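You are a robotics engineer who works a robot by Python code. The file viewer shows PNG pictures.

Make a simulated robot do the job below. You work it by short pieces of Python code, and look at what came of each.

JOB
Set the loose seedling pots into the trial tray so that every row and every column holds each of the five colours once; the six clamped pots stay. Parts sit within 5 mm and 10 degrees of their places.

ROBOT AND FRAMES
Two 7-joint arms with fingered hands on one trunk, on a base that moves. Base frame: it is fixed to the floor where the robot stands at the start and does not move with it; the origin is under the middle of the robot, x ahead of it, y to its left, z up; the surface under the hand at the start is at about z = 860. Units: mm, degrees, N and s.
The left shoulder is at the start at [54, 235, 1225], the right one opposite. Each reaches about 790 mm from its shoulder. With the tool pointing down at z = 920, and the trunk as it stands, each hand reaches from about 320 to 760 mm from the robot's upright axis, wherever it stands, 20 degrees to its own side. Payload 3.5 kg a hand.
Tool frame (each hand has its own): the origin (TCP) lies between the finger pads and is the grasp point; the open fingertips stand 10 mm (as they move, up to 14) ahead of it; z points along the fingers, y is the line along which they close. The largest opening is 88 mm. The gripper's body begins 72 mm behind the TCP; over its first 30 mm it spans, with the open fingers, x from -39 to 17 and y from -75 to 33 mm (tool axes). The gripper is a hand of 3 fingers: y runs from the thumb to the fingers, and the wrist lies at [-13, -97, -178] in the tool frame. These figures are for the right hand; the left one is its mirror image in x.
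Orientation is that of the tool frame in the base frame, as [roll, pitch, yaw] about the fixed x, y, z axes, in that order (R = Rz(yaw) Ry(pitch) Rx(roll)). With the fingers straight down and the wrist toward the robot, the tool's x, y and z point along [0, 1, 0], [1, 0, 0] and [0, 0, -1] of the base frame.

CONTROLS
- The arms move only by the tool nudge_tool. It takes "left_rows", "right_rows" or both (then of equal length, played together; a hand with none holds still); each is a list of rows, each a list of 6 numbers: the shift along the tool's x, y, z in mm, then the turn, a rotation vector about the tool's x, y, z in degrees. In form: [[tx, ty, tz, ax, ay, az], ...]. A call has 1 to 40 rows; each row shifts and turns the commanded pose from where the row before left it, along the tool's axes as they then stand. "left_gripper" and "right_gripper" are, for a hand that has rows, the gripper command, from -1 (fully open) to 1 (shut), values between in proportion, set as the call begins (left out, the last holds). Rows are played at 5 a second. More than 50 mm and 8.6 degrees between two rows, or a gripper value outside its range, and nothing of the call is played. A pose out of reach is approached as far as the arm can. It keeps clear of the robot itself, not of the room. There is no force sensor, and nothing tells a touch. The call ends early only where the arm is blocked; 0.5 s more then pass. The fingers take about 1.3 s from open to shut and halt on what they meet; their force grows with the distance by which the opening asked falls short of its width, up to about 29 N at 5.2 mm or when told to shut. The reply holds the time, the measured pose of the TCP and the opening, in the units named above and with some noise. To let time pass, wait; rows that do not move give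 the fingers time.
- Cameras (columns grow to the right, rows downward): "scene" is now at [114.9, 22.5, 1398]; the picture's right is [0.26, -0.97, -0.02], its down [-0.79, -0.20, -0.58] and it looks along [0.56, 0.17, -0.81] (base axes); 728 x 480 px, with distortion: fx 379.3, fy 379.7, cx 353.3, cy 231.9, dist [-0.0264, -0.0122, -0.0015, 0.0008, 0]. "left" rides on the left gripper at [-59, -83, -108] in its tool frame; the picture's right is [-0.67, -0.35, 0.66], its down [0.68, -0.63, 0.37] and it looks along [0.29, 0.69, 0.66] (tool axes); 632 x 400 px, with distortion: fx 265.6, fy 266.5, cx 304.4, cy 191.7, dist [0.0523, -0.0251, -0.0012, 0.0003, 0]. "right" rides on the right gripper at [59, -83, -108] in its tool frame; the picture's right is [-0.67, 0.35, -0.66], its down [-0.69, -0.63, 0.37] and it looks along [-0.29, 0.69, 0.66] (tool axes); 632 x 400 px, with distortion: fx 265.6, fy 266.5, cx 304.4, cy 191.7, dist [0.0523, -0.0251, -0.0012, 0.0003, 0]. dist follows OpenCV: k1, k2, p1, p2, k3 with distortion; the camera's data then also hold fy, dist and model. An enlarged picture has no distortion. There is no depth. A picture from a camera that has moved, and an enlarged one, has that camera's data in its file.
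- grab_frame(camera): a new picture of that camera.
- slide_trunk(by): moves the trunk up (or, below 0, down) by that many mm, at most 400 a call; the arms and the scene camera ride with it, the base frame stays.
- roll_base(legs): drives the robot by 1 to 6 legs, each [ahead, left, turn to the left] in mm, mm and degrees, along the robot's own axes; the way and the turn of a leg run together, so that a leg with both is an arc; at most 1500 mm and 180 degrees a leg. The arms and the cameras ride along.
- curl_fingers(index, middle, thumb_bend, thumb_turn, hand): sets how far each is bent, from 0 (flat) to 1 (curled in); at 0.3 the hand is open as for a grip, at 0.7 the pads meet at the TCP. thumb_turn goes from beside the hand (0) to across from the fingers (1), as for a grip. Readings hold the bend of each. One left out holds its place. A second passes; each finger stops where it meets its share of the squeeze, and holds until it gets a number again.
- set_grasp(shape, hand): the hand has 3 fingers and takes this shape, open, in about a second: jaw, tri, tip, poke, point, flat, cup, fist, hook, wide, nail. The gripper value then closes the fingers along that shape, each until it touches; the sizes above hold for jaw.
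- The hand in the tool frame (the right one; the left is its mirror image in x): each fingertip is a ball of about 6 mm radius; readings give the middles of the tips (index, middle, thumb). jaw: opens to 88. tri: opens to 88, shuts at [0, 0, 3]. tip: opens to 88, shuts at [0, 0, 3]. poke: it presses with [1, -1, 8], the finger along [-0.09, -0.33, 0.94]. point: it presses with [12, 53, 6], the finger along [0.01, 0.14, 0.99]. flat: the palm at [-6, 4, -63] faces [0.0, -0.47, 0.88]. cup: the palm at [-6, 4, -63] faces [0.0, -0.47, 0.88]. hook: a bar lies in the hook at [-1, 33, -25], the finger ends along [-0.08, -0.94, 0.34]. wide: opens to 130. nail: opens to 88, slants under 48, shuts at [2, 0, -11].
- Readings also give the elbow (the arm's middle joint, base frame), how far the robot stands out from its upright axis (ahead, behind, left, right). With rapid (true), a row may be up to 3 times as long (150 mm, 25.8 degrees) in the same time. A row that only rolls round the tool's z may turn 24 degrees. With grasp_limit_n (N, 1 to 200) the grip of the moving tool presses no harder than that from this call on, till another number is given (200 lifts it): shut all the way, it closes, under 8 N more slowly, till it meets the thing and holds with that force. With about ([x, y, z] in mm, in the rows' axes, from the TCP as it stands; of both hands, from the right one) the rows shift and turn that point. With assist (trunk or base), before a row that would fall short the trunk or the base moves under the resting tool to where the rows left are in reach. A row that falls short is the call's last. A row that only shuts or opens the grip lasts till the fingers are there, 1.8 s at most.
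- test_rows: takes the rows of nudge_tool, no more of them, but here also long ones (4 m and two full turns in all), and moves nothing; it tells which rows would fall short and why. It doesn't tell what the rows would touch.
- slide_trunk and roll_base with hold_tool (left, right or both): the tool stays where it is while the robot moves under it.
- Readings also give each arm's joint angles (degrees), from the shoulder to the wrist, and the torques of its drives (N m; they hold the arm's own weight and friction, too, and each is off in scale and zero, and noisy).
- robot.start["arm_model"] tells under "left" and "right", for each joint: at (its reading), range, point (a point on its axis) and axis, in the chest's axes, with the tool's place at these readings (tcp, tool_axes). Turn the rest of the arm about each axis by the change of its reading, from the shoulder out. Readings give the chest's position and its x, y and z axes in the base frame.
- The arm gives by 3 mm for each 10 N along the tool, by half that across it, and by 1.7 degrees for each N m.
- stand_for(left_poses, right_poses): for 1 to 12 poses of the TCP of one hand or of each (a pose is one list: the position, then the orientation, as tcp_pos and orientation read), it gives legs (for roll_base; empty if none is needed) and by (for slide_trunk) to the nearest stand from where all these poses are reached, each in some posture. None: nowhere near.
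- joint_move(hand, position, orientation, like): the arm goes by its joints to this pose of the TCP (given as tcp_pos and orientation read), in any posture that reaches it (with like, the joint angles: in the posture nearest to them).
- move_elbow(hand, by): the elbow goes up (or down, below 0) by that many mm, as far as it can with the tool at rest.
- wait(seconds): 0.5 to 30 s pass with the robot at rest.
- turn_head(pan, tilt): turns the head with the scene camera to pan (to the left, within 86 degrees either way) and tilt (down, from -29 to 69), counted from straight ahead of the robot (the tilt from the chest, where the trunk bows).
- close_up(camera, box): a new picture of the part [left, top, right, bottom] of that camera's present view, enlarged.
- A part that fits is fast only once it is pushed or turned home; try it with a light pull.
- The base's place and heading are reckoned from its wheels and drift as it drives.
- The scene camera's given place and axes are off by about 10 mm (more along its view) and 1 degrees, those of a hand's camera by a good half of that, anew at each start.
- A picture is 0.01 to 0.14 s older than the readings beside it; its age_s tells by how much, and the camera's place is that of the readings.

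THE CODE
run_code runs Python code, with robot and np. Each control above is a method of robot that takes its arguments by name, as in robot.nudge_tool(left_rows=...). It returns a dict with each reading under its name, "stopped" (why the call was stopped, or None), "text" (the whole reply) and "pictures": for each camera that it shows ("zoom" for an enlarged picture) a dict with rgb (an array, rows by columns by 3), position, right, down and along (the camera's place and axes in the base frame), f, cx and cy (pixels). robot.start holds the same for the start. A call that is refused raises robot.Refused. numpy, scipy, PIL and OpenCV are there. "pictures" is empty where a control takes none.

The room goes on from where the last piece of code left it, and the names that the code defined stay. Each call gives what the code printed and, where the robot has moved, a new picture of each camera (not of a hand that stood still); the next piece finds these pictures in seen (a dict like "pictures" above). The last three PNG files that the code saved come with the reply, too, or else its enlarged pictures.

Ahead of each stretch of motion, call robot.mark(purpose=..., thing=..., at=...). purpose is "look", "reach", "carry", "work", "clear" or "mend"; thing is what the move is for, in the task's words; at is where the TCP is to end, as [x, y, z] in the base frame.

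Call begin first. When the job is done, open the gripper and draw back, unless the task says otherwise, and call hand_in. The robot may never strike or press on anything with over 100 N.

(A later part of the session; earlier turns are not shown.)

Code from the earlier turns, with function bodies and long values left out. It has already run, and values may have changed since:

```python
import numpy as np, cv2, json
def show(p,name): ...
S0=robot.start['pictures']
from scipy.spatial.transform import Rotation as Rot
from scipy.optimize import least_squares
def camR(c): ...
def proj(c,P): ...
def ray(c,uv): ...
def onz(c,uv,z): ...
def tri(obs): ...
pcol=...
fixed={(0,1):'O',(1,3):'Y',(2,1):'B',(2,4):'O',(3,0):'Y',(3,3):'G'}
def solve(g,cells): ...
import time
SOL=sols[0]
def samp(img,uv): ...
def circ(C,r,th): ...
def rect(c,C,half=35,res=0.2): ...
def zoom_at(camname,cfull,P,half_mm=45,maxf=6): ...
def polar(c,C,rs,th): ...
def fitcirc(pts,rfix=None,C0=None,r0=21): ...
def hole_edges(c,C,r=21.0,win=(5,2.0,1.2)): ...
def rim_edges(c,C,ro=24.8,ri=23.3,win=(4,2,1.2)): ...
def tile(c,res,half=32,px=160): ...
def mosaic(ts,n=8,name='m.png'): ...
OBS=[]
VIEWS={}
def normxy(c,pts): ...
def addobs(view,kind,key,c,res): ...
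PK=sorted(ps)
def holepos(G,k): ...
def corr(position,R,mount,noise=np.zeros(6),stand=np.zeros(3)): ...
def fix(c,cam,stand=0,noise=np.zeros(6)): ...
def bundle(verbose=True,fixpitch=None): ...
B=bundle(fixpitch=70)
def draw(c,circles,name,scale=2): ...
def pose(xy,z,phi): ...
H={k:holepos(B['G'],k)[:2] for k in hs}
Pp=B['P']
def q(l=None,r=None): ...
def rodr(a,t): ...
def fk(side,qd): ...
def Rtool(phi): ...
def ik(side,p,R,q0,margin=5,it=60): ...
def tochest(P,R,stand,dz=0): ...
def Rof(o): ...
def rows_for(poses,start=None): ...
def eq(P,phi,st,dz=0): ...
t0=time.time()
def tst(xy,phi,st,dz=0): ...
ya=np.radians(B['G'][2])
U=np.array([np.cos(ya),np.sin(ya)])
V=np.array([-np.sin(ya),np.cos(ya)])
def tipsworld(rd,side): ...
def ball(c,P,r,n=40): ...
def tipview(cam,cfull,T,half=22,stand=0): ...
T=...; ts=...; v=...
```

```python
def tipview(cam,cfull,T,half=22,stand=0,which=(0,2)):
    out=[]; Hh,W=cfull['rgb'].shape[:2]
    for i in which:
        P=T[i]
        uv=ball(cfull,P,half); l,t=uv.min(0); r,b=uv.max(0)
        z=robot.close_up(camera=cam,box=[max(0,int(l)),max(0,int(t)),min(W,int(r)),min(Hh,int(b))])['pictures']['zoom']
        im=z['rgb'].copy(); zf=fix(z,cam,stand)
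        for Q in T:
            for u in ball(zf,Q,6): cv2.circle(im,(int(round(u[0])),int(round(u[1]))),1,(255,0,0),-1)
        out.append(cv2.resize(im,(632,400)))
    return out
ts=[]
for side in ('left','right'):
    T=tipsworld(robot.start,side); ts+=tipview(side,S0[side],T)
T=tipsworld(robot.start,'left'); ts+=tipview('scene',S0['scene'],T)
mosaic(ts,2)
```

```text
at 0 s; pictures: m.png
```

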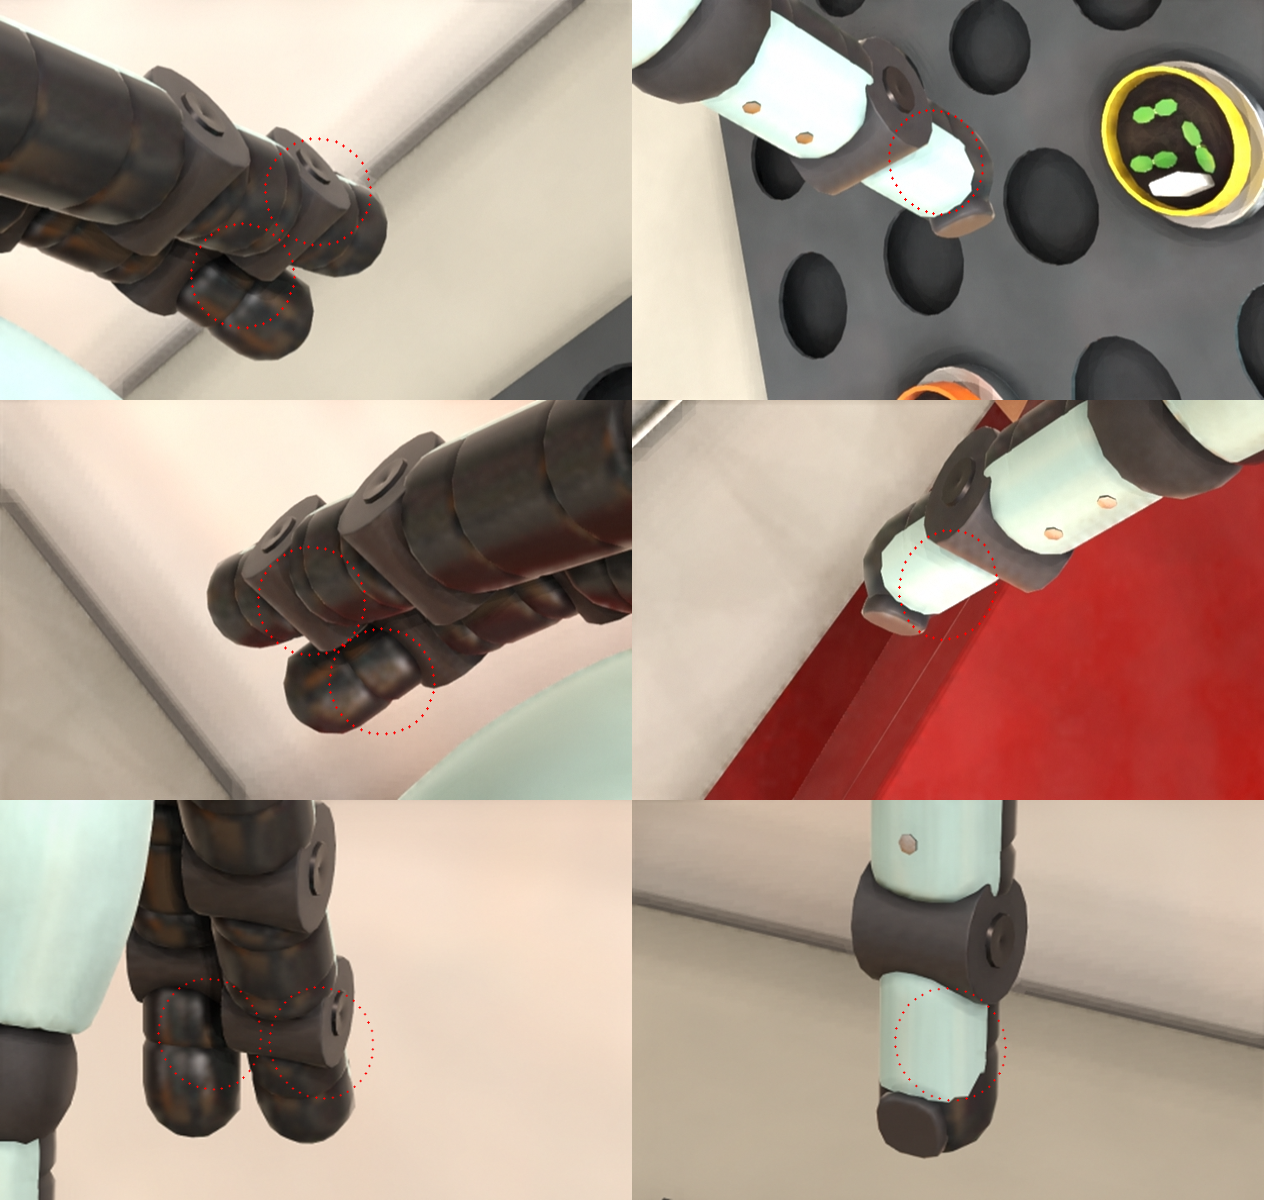

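```python
TIPS=[]  # view, world point (reading), tool z axis, normalised xy, sigma
def tipzoom(cam,cfull,P,half=22):
    Hh,W=cfull['rgb'].shape[:2]
    uv=ball(cfull,P,half); l,t=uv.min(0); r,b=uv.max(0)
    return robot.close_up(camera=cam,box=[max(0,int(l)),max(0,int(t)),min(W,int(r)),min(Hh,int(b))])['pictures']['zoom']
def addtip(view,z,P,uv,sig):
    h,w=z['rgb'].shape[:2]; u=uv[0]*w/632; v=uv[1]*h/400
    TIPS.append(dict(view=view,P=np.array(P),xy=np.array([(u-z['cx'])/z['f'],(v-z['cy'])/z['f']]),sig=sig))
for cam,side,(ui,um,ut) in (('left','left',((338,226),(264,311),(318,182))),('right','right',((256,198),(333,284),(280,180))),('scene','left',((302,294),(191,288),(308,305)))):
    T=tipsworld(robot.start,side)
    z=tipzoom(cam,S0[cam],T[0]); addtip(cam+'0',z,T[0],ui,0.9); addtip(cam+'0',z,T[1],um,0.9)
    z=tipzoom(cam,S0[cam],T[2]); addtip(cam+'0',z,T[2],ut,1.5)
def bundle(verbose=True,fixpitch=70):
    vs=list(VIEWS); cams=['scene','left','right']
    stands=sorted({VIEWS[v]['stand'] for v in vs}-{0})
    def unpack(x):
        d={}; i=0
        d['mount']={c:x[i+6*j:i+6*j+6] for j,c in enumerate(cams)}; i+=18
        d['noise']={v:x[i+6*j:i+6*j+6] for j,v in enumerate(vs)}; i+=6*len(vs)
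        d['stand']={s:x[i+3*j:i+3*j+3] for j,s in enumerate(stands)}; d['stand'][0]=np.zeros(3); i+=3*len(stands)
        d['G']=x[i:i+5]; i+=5
        d['rh'],d['ro'],d['ri'],d['zp'],d['tipdz']=x[i:i+5]; i+=5
        d['P']={k:x[i+2*j:i+2*j+2] for j,k in enumerate(PK)}
        return d
    x0=np.r_[np.zeros(18+6*len(vs)+3*len(stands)),560,283,-9.9,884,70,21.8,24.8,23.3,914,0,np.concatenate([B['P'][k] for k in PK])]
    def res(x,detail=False):
        d=unpack(x); out=[]; det=[]; tp=[]
        pose={v:corr(VIEWS[v]['position'],VIEWS[v]['R'],d['mount'][VIEWS[v]['cam']],d['noise'][v],d['stand'][VIEWS[v]['stand']]) for v in vs}
        for o in OBS:
            p,R=pose[o['view']]
            if o['kind']=='hole': C=holepos(d['G'],o['key']); r=d['rh']
            else: C=np.r_[d['P'][o['key']],d['zp']]; r=np.where(o['typ']==0,d['ro'],d['ri'])
            dd=np.c_[o['xy'],np.ones(len(o['xy']))]@R
            q=p+dd*((C[2]-p[2])/dd[:,2])[:,None]
            e=np.hypot(q[:,0]-C[0],q[:,1]-C[1])-r
            out.append(e/(0.8*d['G'][4]/70)); det.append((o['view'],o['kind'],o['key'],float(np.round(np.sqrt(np.mean(e**2)),2))))
        for t in TIPS:
            v=t['view']; p,R=corr(VIEWS[v]['position'],VIEWS[v]['R'],d['mount'][VIEWS[v]['cam']],d['noise'][v])
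            q=R@(t['P']-[0,0,d['tipdz']]-p); e=q[:2]-t['xy']*q[2]; out.append(e/t['sig']); tp.append(e)
        out.append([d['tipdz']/1.5])
        for c in cams:
            sg=np.r_[6,6,10,.6,.6,.6] if c=='scene' else np.r_[3.5,3.5,6,.35,.35,.35]
            out.append(d['mount'][c]/sg)
        for v in vs: out.append(d['noise'][v]/np.r_[.5,.5,.5,.1,.1,.1])
        for s in stands: out.append(d['stand'][s]/np.r_[10,10,1.5])
        if fixpitch: out.append([(d['G'][4]-fixpitch)/0.02])
        return (det,tp) if detail else np.concatenate(out)
    s=least_squares(res,x0,x_scale='jac')
    d=unpack(s.x); cov=np.linalg.inv(s.jac.T@s.jac); sd=unpack(np.sqrt(np.diag(cov)))
    if verbose:
        print('G',d['G'],'+-',sd['G']); print('rh,ro,ri,zp,tipdz',np.r_[d['rh'],d['ro'],d['ri'],d['zp'],d['tipdz']],sd['zp'])
        for c in cams: print(c,d['mount'][c],sd['mount'][c])
        for st in stands: print('stand',st,d['stand'][st],sd['stand'][st])
        for v in vs: print(v,'noise',d['noise'][v])
        det,tp=res(s.x,True); print('rms',np.mean([t[3] for t in det]),'worst',sorted(det,key=lambda t:-t[3])[:3])
        print('tips',np.array(tp).ravel())
        print('P00',d['P'][(0,0)],sd['P'][(0,0)],'P43',d['P'][(4,3)])
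    return d
B=bundle()
```

```text
G [561.56 280.3  -10.03 888.09  70.  ] +- [1.02 0.41 0.13 1.46 0.02]
rh,ro,ri,zp,tipdz [ 21.87  24.9   23.37 918.12   1.33] 1.4748925722630168
scene [ 1.09 -4.84  7.4   0.75 -0.12  0.44] [1.17 1.04 1.48 0.1  0.13 0.14]
left [-0.68 -2.08 -5.61  0.06 -0.11  0.23] [1.08 0.81 1.4  0.13 0.11 0.12]
right [ 5.93 -0.39 -2.45 -0.3  -0.22 -0.16] [1.14 0.88 1.35 0.15 0.13 0.12]
scene0 noise [ 0.01 -0.03  0.02  0.02 -0.    0.01]
left0 noise [-0.01 -0.04 -0.04  0.   -0.01  0.02]
right0 noise [ 0.12 -0.01 -0.02 -0.02 -0.02 -0.01]
rms 0.11095890410958906 worst [('left0', 'hole', (1, 4), 0.33), ('left0', 'hole', (0, 4), 0.25), ('scene0', 'hole', (4, 4), 0.21)]
tips [ 0.27  0.6   0.25  0.17 -0.1  -0.5   0.63  0.66 -0.1  -0.11 -0.16 -0.82  0.06 -0.09  0.14 -0.46 -0.47 -1.44]
P00 [418.47  24.62] [0.77 0.56] P43 [ 662.57 -226.43]
at 0 s; pictures: 961_zoom.png, 962_zoom.png, 963_zoom.png
```

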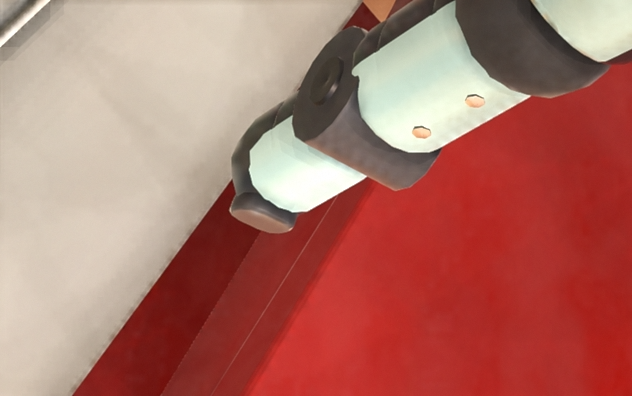

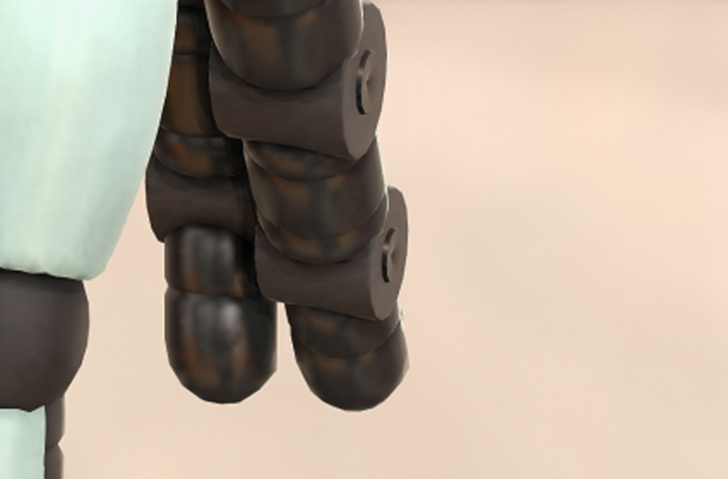

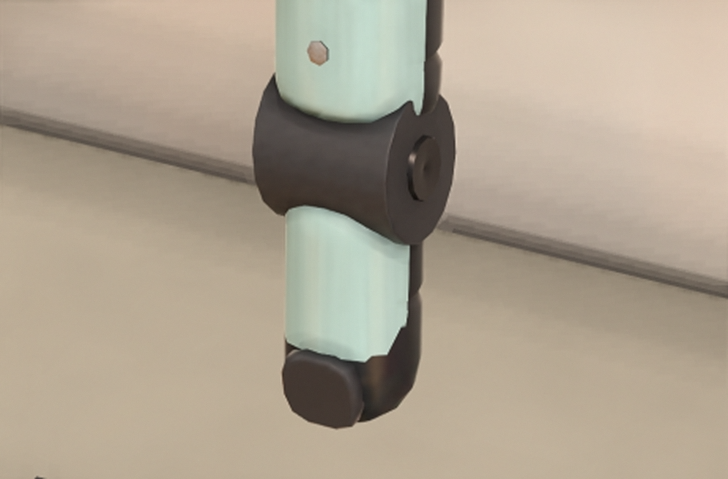

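```python
ARM={s:dict(p=np.array(robot.start[s+'_tcp_pos'],float),R=Rof(robot.start[s+'_orientation'])) for s in ('left','right')}
LAST={'rd':robot.start}
def phi_of(R): return np.degrees(np.arctan2(R[1,1],R[0,1]))
def timed(P,Rs,w,v0=8,v1=4,acc=11,dec=6,vmax=46):
    # P dense points, w = turn progress 0..1, Rs=(R0,R1); returns poses at row times
    rv=Rot.from_matrix(Rs[0].T@Rs[1]).as_rotvec(); ang=np.degrees(np.linalg.norm(rv))
    ds=np.linalg.norm(np.diff(P,axis=0),axis=1); s=np.r_[0,np.cumsum(ds)]; sm=(s[1:]+s[:-1])/2
    v=np.minimum(vmax,np.minimum(np.sqrt(v0**2+2*acc*sm),np.sqrt(v1**2+2*dec*(s[-1]-sm))))
    dt=np.maximum(ds/v,np.diff(w)*ang/8.2); t=np.r_[0,np.cumsum(dt)]
    n=max(1,int(np.ceil(t[-1]-1e-6))); tt=np.linspace(0,t[-1],n+1)[1:]
    return [(np.array([np.interp(x,t,P[:,k]) for k in range(3)]),Rs[0]@Rot.from_rotvec(rv*np.interp(x,t,w)).as_matrix()) for x in tt]
def bez(a,b,c,n=30):
    t=np.linspace(0,1,n)[:,None]; return (1-t)**2*a+2*t*(1-t)*b+t**2*c
def line(a,b,n=30): return np.linspace(a,b,n)
def arch(p0,R0,p1,R1,zc,rv=60,rh=75,zturn=966,**kw):
    p0=np.array(p0,float);p1=np.array(p1,float)
    d=p1[:2]-p0[:2]; D=np.linalg.norm(d); u=np.r_[d/max(D,1e-6),0]; h=min(rh,D/2)
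    a=np.r_[p0[:2],zc]; b=np.r_[p1[:2],zc]
    a0=np.r_[p0[:2],max(p0[2],zc-rv)]; b1=np.r_[p1[:2],max(p1[2],zc-rv)]
    P=np.vstack([line(p0,a0),bez(a0,a,a+h*u),line(a+h*u,b-h*u),bez(b-h*u,b,b1),line(b1,p1)])
    keep=np.r_[True,np.linalg.norm(np.diff(P,axis=0),axis=1)>1e-6]; P=P[keep]
    s=np.r_[0,np.cumsum(np.linalg.norm(np.diff(P,axis=0),axis=1))]
    hi=np.where(P[:,2]>=zturn)[0]; x=np.clip((s-s[hi[0]])/(s[hi[-1]]-s[hi[0]]),0,1)
    w=0.6*x+0.4*(3*x*x-2*x**3)
    return timed(P,(R0,R1),w,**kw)
def straight(p0,R0,p1,R1,**kw):
    P=line(np.array(p0,float),np.array(p1,float),100); return timed(P,(R0,R1),np.linspace(0,1,100),**kw)
def brief(r,side):
    e=np.array(r[side+'_tcp_pos'])-ARM[side]['p']; da=np.degrees(Rot.from_matrix(Rof(r[side+'_orientation'])@ARM[side]['R'].T).as_rotvec())
    print(f"t={r['clock']} {side} at {r[side+'_tcp_pos']} err {e} rot {da} w={r[side+'_width']} stopped={r['stopped']}")
def play(side,poses,grip=None,test=True,**kw):
    rows=rows_for(poses,(ARM[side]['p'],ARM[side]['R']))
    if test:
        a=robot.test_rows(**{side+'_rows':rows})
        if not a['text'].startswith('every'): raise RuntimeError(a['text'])
    args={side+'_rows':rows}
    if grip is not None: args[side+'_gripper']=float(grip)
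    r=robot.nudge_tool(**args,**kw)
    ARM[side]['p'],ARM[side]['R']=poses[-1]; LAST['rd']=r
    brief(r,side)
    if r['stopped']: raise RuntimeError(r['text'])
    return r
def gval(w): return 1-w/44.
STAND=0
XOFF={'left':1.0,'right':-1.0}
def tcp_for(side,xy,z,phi,off=None):
    R=Rtool(phi); off=np.array([XOFF[side],0]) if off is None else off
    return np.r_[xy,z]-R@np.r_[off,0],R
p,R=tcp_for('left',B['P'][(0,0)],965,-55)
a=ARM['left']
P=bez(a['p'],np.r_[p[:2],1070],p,100); s=np.linspace(0,1,100)
poses=timed(P,(a['R'],R),np.clip(s/0.85,0,1))
print(len(poses))
robot.mark(purpose='reach',thing='blue seedling pot',at=[float(p[0]),float(p[1]),913.])
r=play('left',poses,grip=gval(68))
print(r['text'])
```

```text
11
t=3.2 left at [415.4, 24.4, 965.5] err [-2.25  0.36  0.5 ] rot [-0.11 -0.2   0.2 ] w=66.3 stopped=None
clock: 3.2
left_tcp_pos: [415.4, 24.4, 965.5]
left_orientation: [179.8, -0.1, 35.2]
left_width: 66.3
left_shape: jaw
left_bend: [0.39, 0.39, 0.4, 0.99]
left_fingertips: [[-4.4, 40.3, 3.1], [9.4, 39.7, 2.6], [0.2, -41.4, 1.7]]
left_joint angles: [55.1, 41.6, -52.5, 118.6, 77.0, -82.3, 47.5]
left_joint torques: [11.56, 3.64, 4.9, 1.59, -0.04, 0.28, -0.16]
left_elbow: [283.9, 380.7, 1087.1]
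right_tcp_pos: [506.2, -243.3, 1147.0]
right_orientation: [-179.9, -0.1, 90.0]
right_width: 87.6
right_shape: jaw
right_bend: [0.3, 0.3, 0.3, 0.97]
right_fingertips: [[4.3, 49.4, 2.2], [-8.8, 49.7, 2.9], [0.2, -49.7, 1.4]]
right_joint angles: [136.0, 76.5, -127.2, 114.3, 99.9, -55.5, 79.3]
right_joint torques: [8.62, -0.64, 4.85, -1.44, -0.06, 0.11, 0.0]
right_elbow: [197.3, -435.2, 1411.7]
left joints allow a turn about the tool's z of: [140.0, -80.0]
trunk travel left (down, up): [-287.0, 168.0]
robot x, y, heading: [2.7, -2.4, -0.4]
stands out: [569.0, 230.0, 449.0, 511.0]
chest position: [-3.6, -1.2, 1212.1]
chest axes: [[0.9969, 0.0, -0.0782], [0.0, 1.0, 0.0004], [0.0782, -0.0004, 0.9969]]
head pan, tilt: [15.1, 50.1]
at 3 s; pictures: scene, left
```

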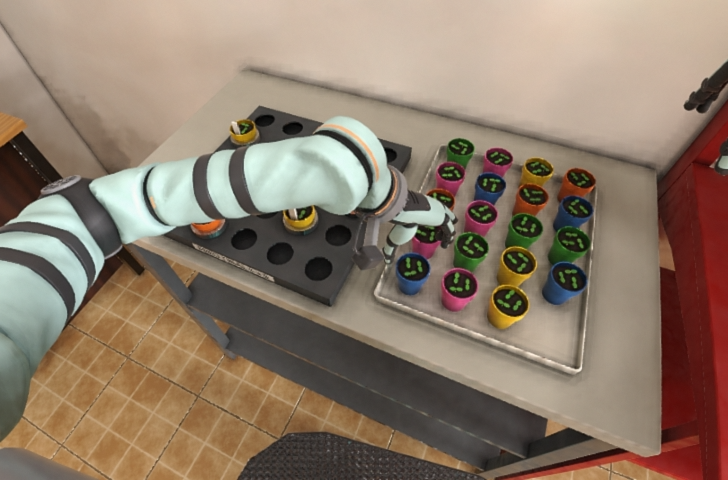

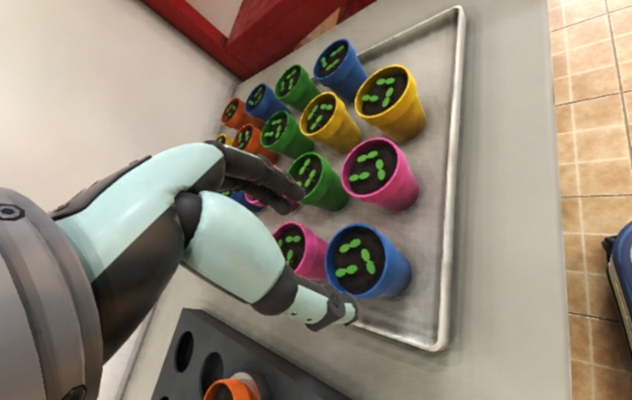

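```python
for i in range(4):
    g=robot.grab_frame(camera='left'); c=g['pictures']['left']; print(c['position'],c['along']*1000,[k for k in g if k not in('pictures','text')])
def addview(name,cam,holes=(),pots=(),stand=None,minn=40,tiles=None,maxrms=0.3):
    stand=STAND if stand is None else stand
    cf=robot.grab_frame(camera=cam)['pictures'][cam]
    VIEWS[name]=dict(cam=cam,position=cf['position'].copy(),R=camR(cf),stand=stand)
    OBS[:]=[o for o in OBS if o['view']!=name]
    cfx=fix(cf,cam,stand); Hh,W=cf['rgb'].shape[:2]
    for kind,keys in (('hole',holes),('pot',pots)):
        for k in keys:
            C=holepos(B['G'],k) if kind=='hole' else np.r_[B['P'][k],B['zp']]
            if (C-cfx['position'])@cfx['along']<40: continue
            uv=proj(cfx,C)[0]
            if not(10<uv[0]<W-10 and 10<uv[1]<Hh-10): continue
            z=zoom_at(cam,cfx,C,half_mm=38)
            if z is None: continue
            z=fix(z,cam,stand)
            r=hole_edges(z,C,r=21.9) if kind=='hole' else rim_edges(z,C)
            if r is None: print(kind,k,'none'); continue
            good=r['n']>=minn and r['rms']<maxrms and abs(r['r']-(21.9 if kind=='hole' else 24.9))<0.7
            print(kind,k,r['C'][:2]-C[:2],round(r['r'],2),r['n'],round(r['rms'],2),good)
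            if good:
                addobs(name,kind,k,z,r)
                if tiles is not None: tiles.append(tile(z,r))
    return cf
ts=[]
addview('left1','left',pots=[(0,0),(0,1),(0,2),(1,1),(1,2),(1,3),(2,2),(2,3)],tiles=ts)
addview('scene1','scene',holes=[(0,2),(0,3),(0,4),(4,0),(4,1)],pots=[(0,0),(0,1),(0,2),(1,3),(4,3),(4,0)],tiles=ts)
B=bundle(); mosaic(ts,8)
```

```text
[ 320.9   59.  1074. ] [ 633.8 -404.7 -659.2] ['stopped', 'taken']
[ 320.9   59.  1074. ] [ 633.8 -404.7 -659.2] ['stopped', 'taken']
[ 320.9   59.  1074. ] [ 633.8 -404.7 -659.2] ['stopped', 'taken']
[ 320.9   59.  1074. ] [ 633.8 -404.7 -659.2] ['stopped', 'taken']
pot (0, 0) [ 0.38 -1.74] 24.99 60 0.14 True
pot (0, 1) [ 0.34 -2.23] 25.06 60 0.07 True
pot (0, 2) [ 0.3  -2.66] 25.03 61 0.06 True
pot (1, 1) [ 0.58 -2.14] 25.0 43 0.13 True
pot (1, 2) [ 0.56 -2.51] 25.02 62 0.06 True
pot (1, 3) [ 0.41 -2.67] 24.94 62 0.08 True
pot (2, 2) [ 0.69 -2.26] 24.98 62 0.07 True
pot (2, 3) [ 0.66 -2.59] 24.9 61 0.07 True
hole (0, 2) [-0.39 -0.14] 21.93 65 0.18 True
hole (0, 3) [-0.27 -0.13] 21.89 63 0.13 True
hole (0, 4) [-0.28 -0.12] 21.89 61 0.16 True
hole (4, 0) [-0.64 -0.23] 21.89 67 0.12 True
hole (4, 1) [-0.57 -0.19] 21.89 69 0.13 True
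pot (0, 0) [-0.27 -0.04] 24.89 60 0.05 True
pot (0, 1) [-0.19 -0.04] 24.89 62 0.06 True
pot (0, 2) [-0.15 -0.16] 24.9 62 0.05 True
pot (1, 3) [-0.21 -0.03] 24.92 62 0.06 True
pot (4, 3) [-0.34  0.05] 24.89 60 0.06 True
pot (4, 0) [-0.41 -0.02] 24.87 62 0.06 True
G [560.48 280.07  -9.94 888.69  70.  ] +- [0.69 0.36 0.1  1.41 0.02]
rh,ro,ri,zp,tipdz [ 21.88  24.89  23.37 918.8    1.31] 1.425108198199316
scene [ 1.8  -4.41  6.49  0.76 -0.18  0.38] [0.87 0.93 1.3  0.07 0.09 0.11]
left [-0.16 -1.56 -6.57  0.02 -0.19  0.19] [0.98 0.73 1.13 0.1  0.08 0.1 ]
right [ 6.25 -0.12 -3.05 -0.24 -0.23 -0.21] [1.11 0.84 1.28 0.14 0.12 0.12]
scene0 noise [ 0.03 -0.05  0.01  0.01 -0.    0.  ]
left0 noise [-0.21 -0.47 -0.21 -0.    0.02  0.  ]
right0 noise [ 0.13 -0.   -0.02 -0.02 -0.02 -0.02]
left1 noise [ 0.2   0.44  0.16  0.   -0.04  0.01]
scene1 noise [-0.02  0.02  0.01  0.01 -0.    0.01]
rms 0.11000000000000003 worst [('left0', 'hole', (1, 4), 0.34), ('left0', 'hole', (0, 4), 0.26), ('scene0', 'hole', (4, 4), 0.21)]
tips [ 0.14  0.38  0.17 -0.12 -0.63 -1.26  0.34  0.59 -0.43 -0.2  -0.39 -1.29  0.13 -0.05  0.24 -0.43 -0.48 -1.55]
P00 [417.75  24.21] [0.58 0.4 ] P43 [ 662.18 -226.39]
at 3 s; pictures: m.png
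```

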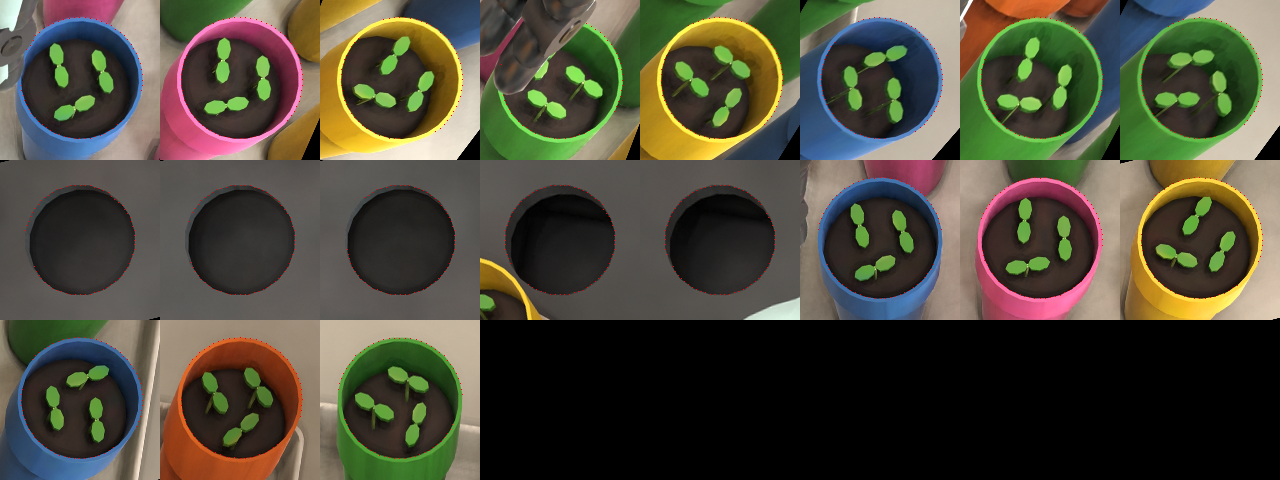

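```python
c=robot.grab_frame(camera='right')['pictures']['right']; print(c['position'],S0['right']['position'])
CAMOFF={'left':np.array([-59.,-83,-108]),'right':np.array([59.,-83,-108])}
CAMROT={s:camR(S0[s])@Rof(robot.start[s+'_orientation']) for s in CAMOFF}  # rows: cam axes in tool frame
print(CAMROT['left']*100,CAMROT['right']*100)
c=robot.grab_frame(camera='left')['pictures']['left']; print(camR(c)@Rof(LAST['rd']['left_orientation'])*100)
ARM['left']['p']=np.array([416.6,24.6,965.5])
ZG=913.
p,R=tcp_for('left',B['P'][(0,0)]+[0.3,-0.5],ZG,-55)
r=play('left',straight(ARM['left']['p'],ARM['left']['R'],p,R))
def hold(side,grip,n=1,**kw):
    return play(side,[(ARM[side]['p'],ARM[side]['R'])]*n,grip=grip,test=False,**kw)
pre=robot.grab_frame(camera='left')['pictures']['left']; show(pre,'pre.png')
print(r['left_fingertips'],pre['position'])
```

```text
[ 423.1 -185.  1254.5] [ 421.5 -184.  1254. ]
[[-67.14 -34.66  65.49]
 [ 68.41 -62.97  36.82]
 [ 28.48  69.53  65.99]] [[-66.97  34.89 -65.56]
 [-68.56 -62.94  36.55]
 [-28.52  69.43  66.08]]
[[-67.19 -34.88  65.33]
 [ 68.42 -63.01  36.72]
 [ 28.35  69.37  66.21]]
t=4.5 left at [416.7, 23.1, 915.2] err [-0.53 -0.04  2.2 ] rot [-0.2   0.11  0.  ] w=66.3 stopped=None
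[[-4.4, 40.3, 3.1], [9.4, 39.7, 2.6], [0.2, -41.4, 1.7]] [ 321.2   56.6 1022.2]
at 5 s; pictures: scene, left, pre.png
```

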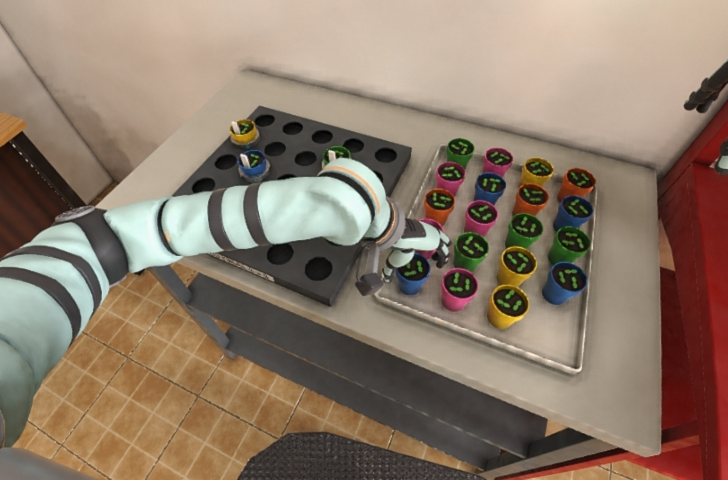

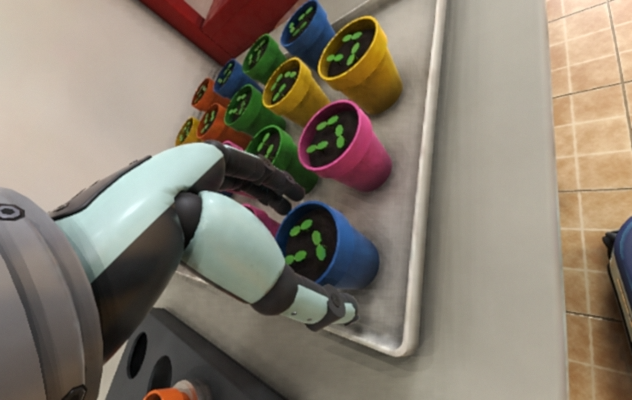

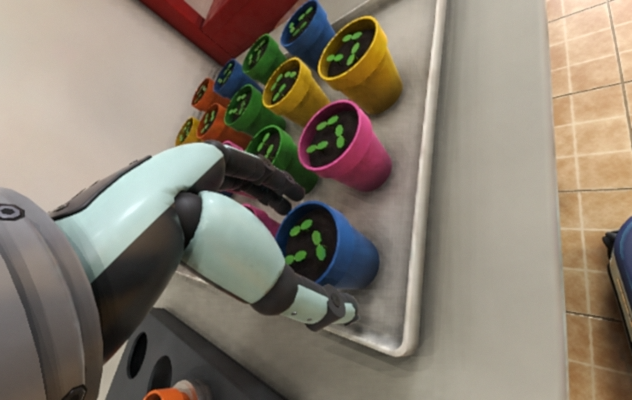

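```python
ts=[]
addview('left2','left',pots=[(0,0),(0,1),(0,2),(1,2),(1,3)],tiles=ts,minn=35)
r=hold('left',1.0,grasp_limit_n=10)
print(r['left_fingertips'],r['left_bend'])
def inhand(side,guess,tiles=None):
    cf=robot.grab_frame(camera=side)['pictures'][side]; cfx=fix(cf,side,STAND)
    z=fix(zoom_at(side,cfx,guess,half_mm=45),side,STAND)
    res=rim_edges(z,guess)
    if tiles is not None and res is not None: tiles.append(tile(z,res))
    return res,z,cf
res,z,cf=inhand('left',np.r_[B['P'][(0,0)],B['zp']],ts)
print(res['C'],res['r'],res['n'],res['rms'],cf['position'])
B=bundle(); mosaic(ts,8)
z=robot.close_up(camera='left',box=[230,150,400,340])['pictures']['zoom']; show(z,'z1.png')
z=robot.close_up(camera='scene',box=[370,225,460,305])['pictures']['zoom']; show(z,'z2.png')
```

```text
pot (0, 0) [ 0.9  -1.23] 24.96 45 0.15 True
pot (0, 1) [ 0.9  -1.62] 25.04 62 0.06 True
pot (0, 2) [ 0.89 -1.95] 25.05 60 0.06 True
pot (1, 2) [ 1.24 -1.97] 25.06 62 0.07 True
pot (1, 3) [ 1.12 -2.22] 24.99 54 0.06 True
t=5.8 left at [416.8, 23.1, 915.5] err [-0.43 -0.04  2.5 ] rot [-0.3  -0.09  0.2 ] w=45.6 stopped=None
[[-5.7, 28.1, 2.9], [10.1, 28.1, 2.7], [-0.3, -30.6, 1.2]] [0.5, 0.5, 0.49, 1.0]
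[419.45  22.65 918.8 ] 24.97300174209786 41 0.13112907765787024 [ 321.2   56.5 1022.5]
G [560.13 279.97  -9.9  888.9   70.  ] +- [0.64 0.36 0.1  1.41 0.02]
rh,ro,ri,zp,tipdz [ 21.88  24.89  23.36 919.05   1.29] 1.417936544461927
scene [ 2.12 -4.29  6.19  0.76 -0.2   0.35] [0.84 0.93 1.28 0.07 0.09 0.1 ]
left [ 0.11 -1.43 -6.9  -0.   -0.21  0.16] [0.96 0.71 1.1  0.09 0.07 0.09]
right [ 6.38 -0.03 -3.22 -0.22 -0.23 -0.24] [1.11 0.84 1.27 0.13 0.12 0.11]
scene0 noise [ 0.03 -0.06  0.    0.01 -0.01  0.  ]
left0 noise [-0.34 -0.61 -0.25 -0.    0.02 -0.  ]
right0 noise [ 0.13 -0.   -0.02 -0.02 -0.02 -0.02]
left1 noise [-0.01 -0.    0.34  0.   -0.04  0.01]
scene1 noise [-0.02  0.03  0.01  0.01 -0.    0.01]
left2 noise [ 0.35  0.59 -0.13 -0.    0.    0.  ]
rms 0.10938144329896908 worst [('left0', 'hole', (1, 4), 0.34), ('left0', 'hole', (0, 4), 0.26), ('scene0', 'hole', (4, 4), 0.21)]
tips [ 0.07  0.33  0.12 -0.2  -0.83 -1.48  0.22  0.59 -0.55 -0.2  -0.5  -1.41  0.12 -0.04  0.24 -0.42 -0.52 -1.59]
P00 [417.53  24.03] [0.55 0.38] P43 [ 662.11 -226.37]
at 6 s; pictures: scene, left, m.png, z1.png, z2.png
```

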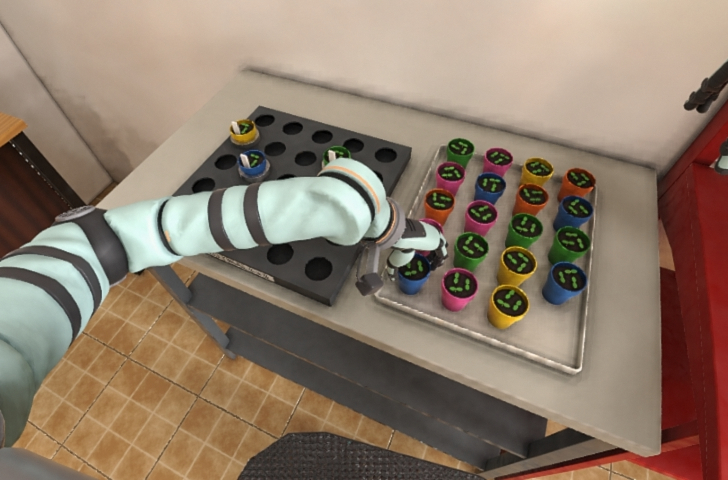

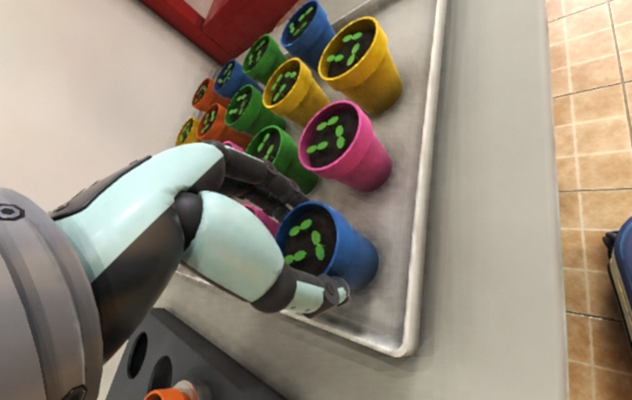

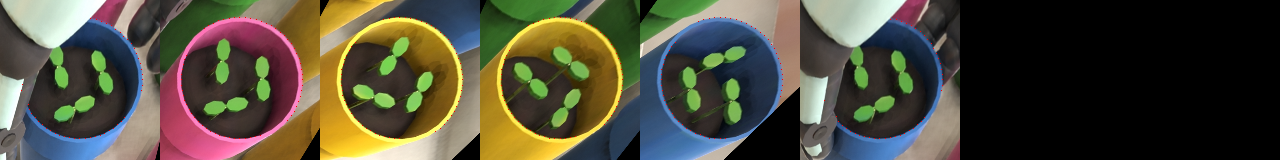

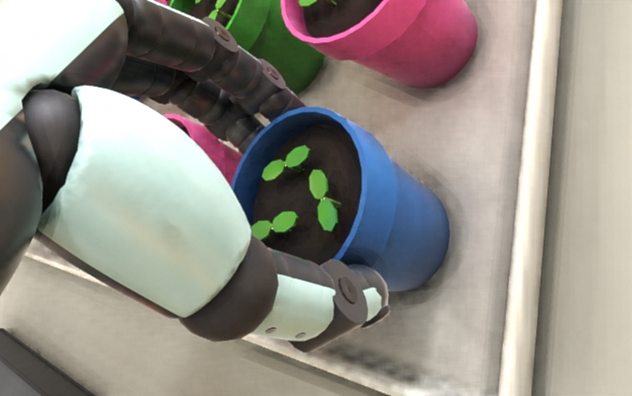

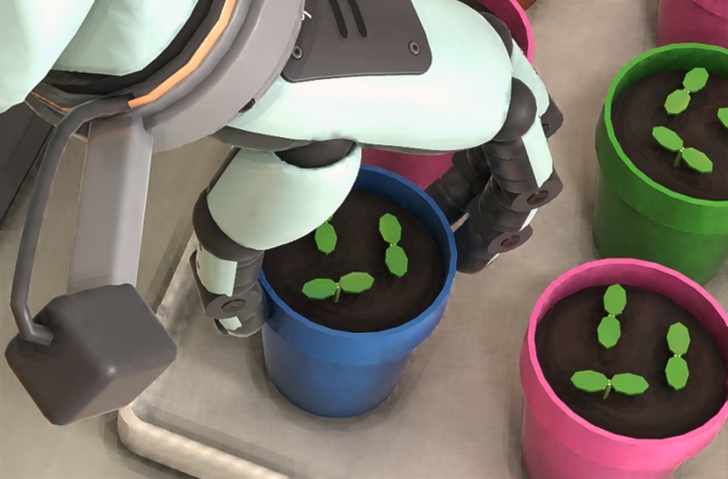

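```python
OFF={'left':np.array([1.3,0.3]),'right':np.array([-1.3,0.3])}
ZC=1016.
a=ARM['left']; k=(0,3); assert SOL[k]=='B'
p,R=tcp_for('left',holepos(B['G'],k)[:2],952,-55,OFF['left'])
poses=arch(a['p'],a['R'],p,R,ZC); print(len(poses))
robot.mark(purpose='carry',thing='blue seedling pot',at=[float(p[0]),float(p[1]),915.])
r=play('left',poses)
ts=[]
cf=addview('left3','left',holes=[(0,4),(1,4),(2,3),(2,2),(1,2),(0,2)],pots=[(0,1),(1,0),(2,0),(0,2),(1,1)],tiles=ts)
g=np.r_[holepos(B['G'],k)[:2],B['zp']+39]
res,z,cf=inhand('left',g,ts); print(res['C']-g,res['r'],res['n'],res['rms'],cf['position'])
res,z2,cf=inhand('scene',g,ts); print(None if res is None else (res['C']-g,res['r'],res['n'],res['rms']))
mosaic(ts,8)
z=robot.close_up(camera='left',box=[250,170,420,340])['pictures']['zoom']; show(z,'z1.png'); show(z2,'z2.png')
```

```text
12
t=9.2 left at [409.0, 235.3, 951.8] err [ 0.06  0.71 -0.2 ] rot [-0.3  -0.09  0.2 ] w=42.9 stopped=None
hole (0, 4) [-0.11 -0.92] 21.94 67 0.13 True
hole (1, 4) [ 0.16 -1.07] 21.98 52 0.16 True
hole (2, 3) none
hole (2, 2) [ 0.79 -0.95] 21.94 54 0.12 True
hole (1, 2) [ 0.51 -0.78] 21.95 59 0.11 True
hole (0, 2) [ 0.27 -0.58] 22.02 48 0.12 True
pot (1, 0) [-0.12 -1.47] 25.0 54 0.11 True
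pot (2, 0) [-0.07 -1.6 ] 24.98 62 0.07 True
pot (1, 1) [-0.4  -1.38] 24.98 62 0.07 True
[-1.04 -0.77  0.  ] 24.643033202017282 40 0.1072072675968516 [ 312.1  268.  1060. ]
(array([-1.06, -0.99,  0.  ]), np.float64(24.831678509543192), np.int64(62), np.float64(0.06398818436449767))
at 9 s; pictures: scene, left, m.png, z1.png, z2.png
```

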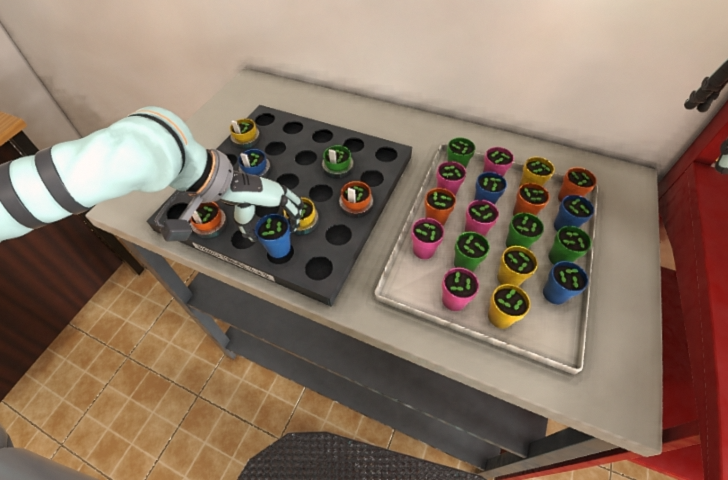

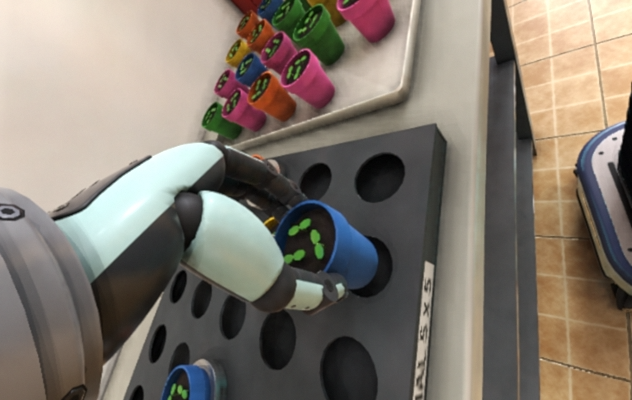

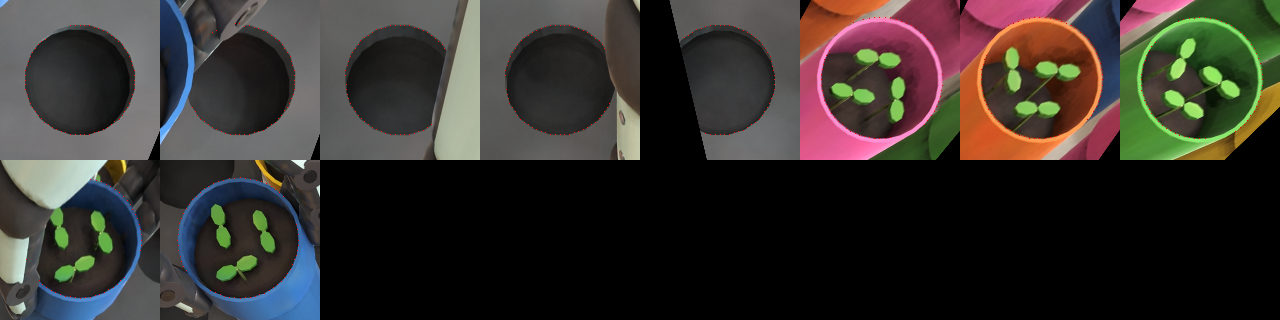

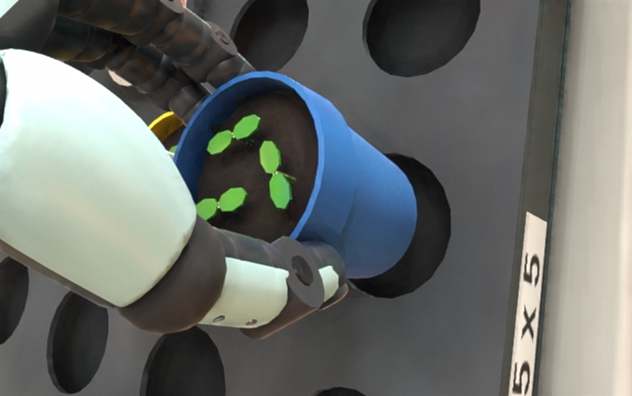

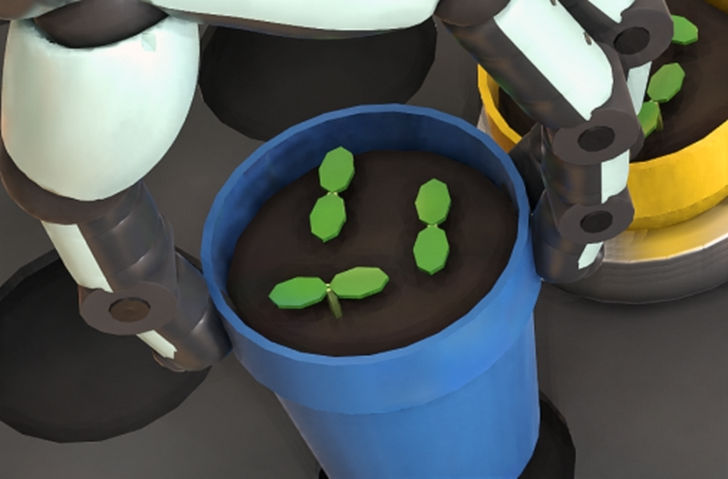

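```python
a=ARM['left']
p=a['p']+[0,0.3,0]; p[2]=915.5
r=play('left',straight(a['p'],a['R'],p,a['R'],v0=8,v1=3,dec=4))
g=np.r_[holepos(B['G'],k)[:2],B['zp']+2]
ts=[]
for cam in ('left','scene'):
    res,z,cf=inhand(cam,g,ts); print(cam,None if res is None else (res['C']-g,res['r'],res['n'],res['rms']))
print(r['left_fingertips'])
robot.mark(purpose='clear',thing='blue seedling pot',at=[float(v) for v in p])
r=hold('left',gval(68))
for cam in ('left','scene'):
    res,z,cf=inhand(cam,g,ts); print(cam,None if res is None else (res['C']-g,res['r'],res['n'],res['rms']))
print(r['left_fingertips'])
show(z,'z2.png'); mosaic(ts,4)
```

```text
t=10.4 left at [407.8, 235.3, 916.7] err [-1.14  0.41  1.2 ] rot [-0.3  -0.09  0.  ] w=42.9 stopped=None
left (array([-1.15, -0.1 ,  0.  ]), np.float64(24.702096194554816), np.int64(40), np.float64(0.12266739098399418))
scene (array([0.44, 0.31, 0.  ]), np.float64(24.910545046674283), np.int64(62), np.float64(0.05662806233584038))
[[-5.2, 27.0, 3.1], [8.9, 27.0, 3.0], [0.1, -28.8, 2.8]]
t=11.8 left at [407.7, 235.4, 916.4] err [-1.24  0.51  0.9 ] rot [-0.22 -0.03  0.2 ] w=67.6 stopped=None
left (array([-1.31,  0.17,  0.  ]), np.float64(24.73345399506523), np.int64(45), np.float64(0.1750275042979151))
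scene (array([0.29, 0.62, 0.  ]), np.float64(24.900281587752918), np.int64(62), np.float64(0.06054374111987444))
[[-5.0, 40.5, 3.1], [9.7, 40.4, 2.0], [0.1, -41.4, 1.9]]
at 12 s; pictures: scene, left, z2.png, m.png
```

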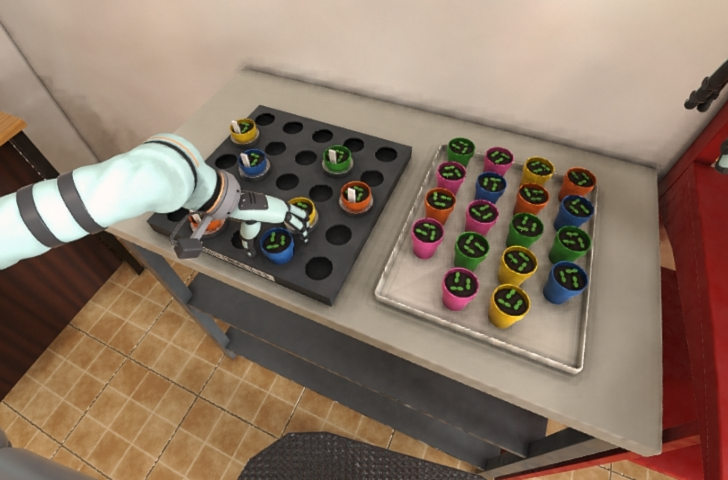

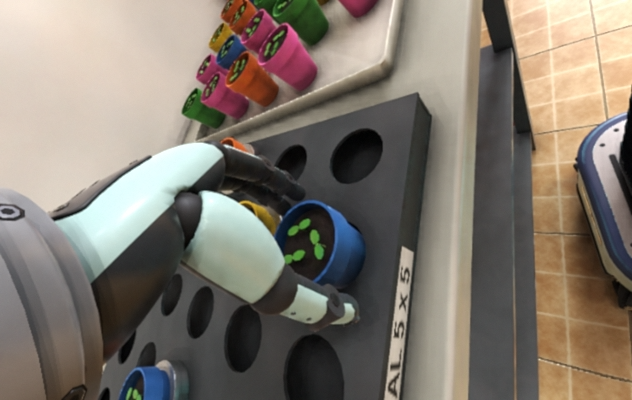

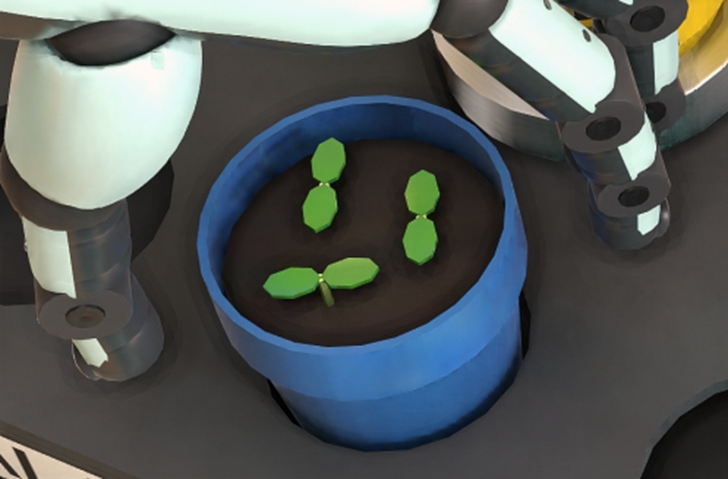

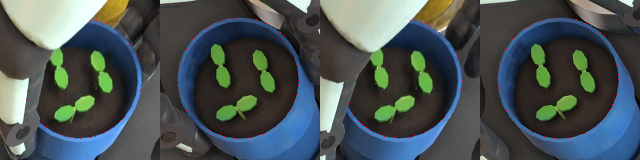

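```python
DONE={(0,3):(0,0)}
ZE=995.; ZP=915.5
def meas(cam,xy,z,tiles=None):
    g=np.r_[xy,z]
    try: res,zz,cf=inhand(cam,g,tiles)
    except Exception as e: return None
    if res is None or res['n']<28 or res['rms']>0.35: return None
    return res
def rep(tag,res,xy):
    print('  ',tag,None if res is None else f"d={res['C'][:2]-xy} r={res['r']:.2f} n={res['n']} rms={res['rms']:.2f}")
BIAS={'left':np.zeros(3),'right':np.zeros(3)}
def W2B(xy):
    s=B['stand'].get(STAND,np.zeros(3)); a=np.radians(s[2]); R=np.array([[np.cos(a),-np.sin(a)],[np.sin(a),np.cos(a)]])
    return R.T@(np.array(xy)-s[:2])
def dphi(): return -B['stand'].get(STAND,np.zeros(3))[2]
CN={'B':'blue','P':'pink','Y':'yellow','G':'green','O':'orange'}
TS=[]
def reach(side,pk,phi):
    a=ARM[side]; p,R=tcp_for(side,W2B(B['P'][pk]),ZG,phi+dphi(),OFF[side]); p=p+BIAS[side]
    robot.mark(purpose='reach',thing=CN[pcol[pk]]+' seedling pot',at=[float(v) for v in p])
    return play(side,arch(a['p'],a['R'],p,R,ZE,rv=55,rh=70))
def grip(side,pk):
    xy=B['P'][pk]; res=meas(side,xy,B['zp']); rep('before grip',res,xy)
    rd=LAST['rd']; e=np.array(rd[side+'_tcp_pos'])-ARM[side]['p']
    if np.linalg.norm(e)>4.5: raise RuntimeError('hand off its aim')
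    if res is not None and np.linalg.norm(res['C'][:2]-xy)>4.5: raise RuntimeError('pot not where expected')
    r=hold(side,1.0,grasp_limit_n=10)
    res=meas(side,xy,B['zp'],TS); rep('gripped',res,xy)
    if not 41<r[side+'_width']<51: raise RuntimeError('grip width')
def carry(side,pk,hk,phi,z=None):
    assert SOL[hk]==pcol[pk] and hk not in DONE and hk not in fixed
    a=ARM[side]; p,R=tcp_for(side,W2B(holepos(B['G'],hk)[:2]),ZP if z is None else z,phi+dphi(),OFF[side]); p=p+BIAS[side]
    robot.mark(purpose='carry',thing=CN[pcol[pk]]+' seedling pot',at=[float(v) for v in p])
    return play(side,arch(a['p'],a['R'],p,R,ZC,v1=3,dec=4.5))
def release(side,pk,hk):
    xy=holepos(B['G'],hk)[:2]; r=LAST['rd']
    res=meas(side,xy,B['zp']+2); rep('seated',res,xy)
    if not 40<r[side+'_width']<51: raise RuntimeError('grip lost')
    if res is None or np.linalg.norm(res['C'][:2]-xy)>4: raise RuntimeError('seat doubtful')
    robot.mark(purpose='clear',thing=CN[pcol[pk]]+' seedling pot',at=[float(v) for v in ARM[side]['p']])
    hold(side,gval(68)); DONE[hk]=pk
    rep('released',meas(side,xy,B['zp']+2,TS),xy); rep('released, scene',meas('scene',xy,B['zp']+2,TS),xy)
def cycle(side,pk,phi1,hk,phi2):
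    print('==',pcol[pk],pk,'->',hk)
    assert pk not in DONE.values()
    reach(side,pk,phi1); grip(side,pk); carry(side,pk,hk,phi2); release(side,pk,hk)
B=bundle(verbose=False); print(B['G'],B['zp'])
TS=[]
cycle('left',(0,2),-55,(0,4),-55)
mosaic(TS,6)
```

```text
[559.89 279.96  -9.88 889.05  69.99] 919.0532683195777
== Y (0, 2) -> (0, 4)
t=15.8 left at [394.6, -115.7, 914.2] err [-0.28 -0.81  1.2 ] rot [-0.16 -0.12  0.2 ] w=67.6 stopped=None
   before grip d=[ 0.18 -0.53] r=24.96 n=42 rms=0.16
t=17.4 left at [394.6, -115.7, 913.9] err [-0.28 -0.81  0.9 ] rot [-0.08 -0.06  0.2 ] w=43.7 stopped=None
   gripped d=[ 1.85 -2.27] r=24.87 n=40 rms=0.16
t=21.7 left at [395.6, 165.6, 917.0] err [-1.11  0.02  1.5 ] rot [-0.22 -0.03  0.2 ] w=42.8 stopped=None
   seated d=[ 2.69 -0.29] r=25.20 n=39 rms=0.09
t=23.0 left at [395.6, 165.6, 917.5] err [-1.11  0.02  2.  ] rot [-0.22 -0.03  0.2 ] w=66.4 stopped=None
   released d=[ 0.77 -0.39] r=25.16 n=44 rms=0.09
   released, scene d=[-0.86 -0.65] r=24.90 n=62 rms=0.06
at 23 s; pictures: scene, left, m.png
```

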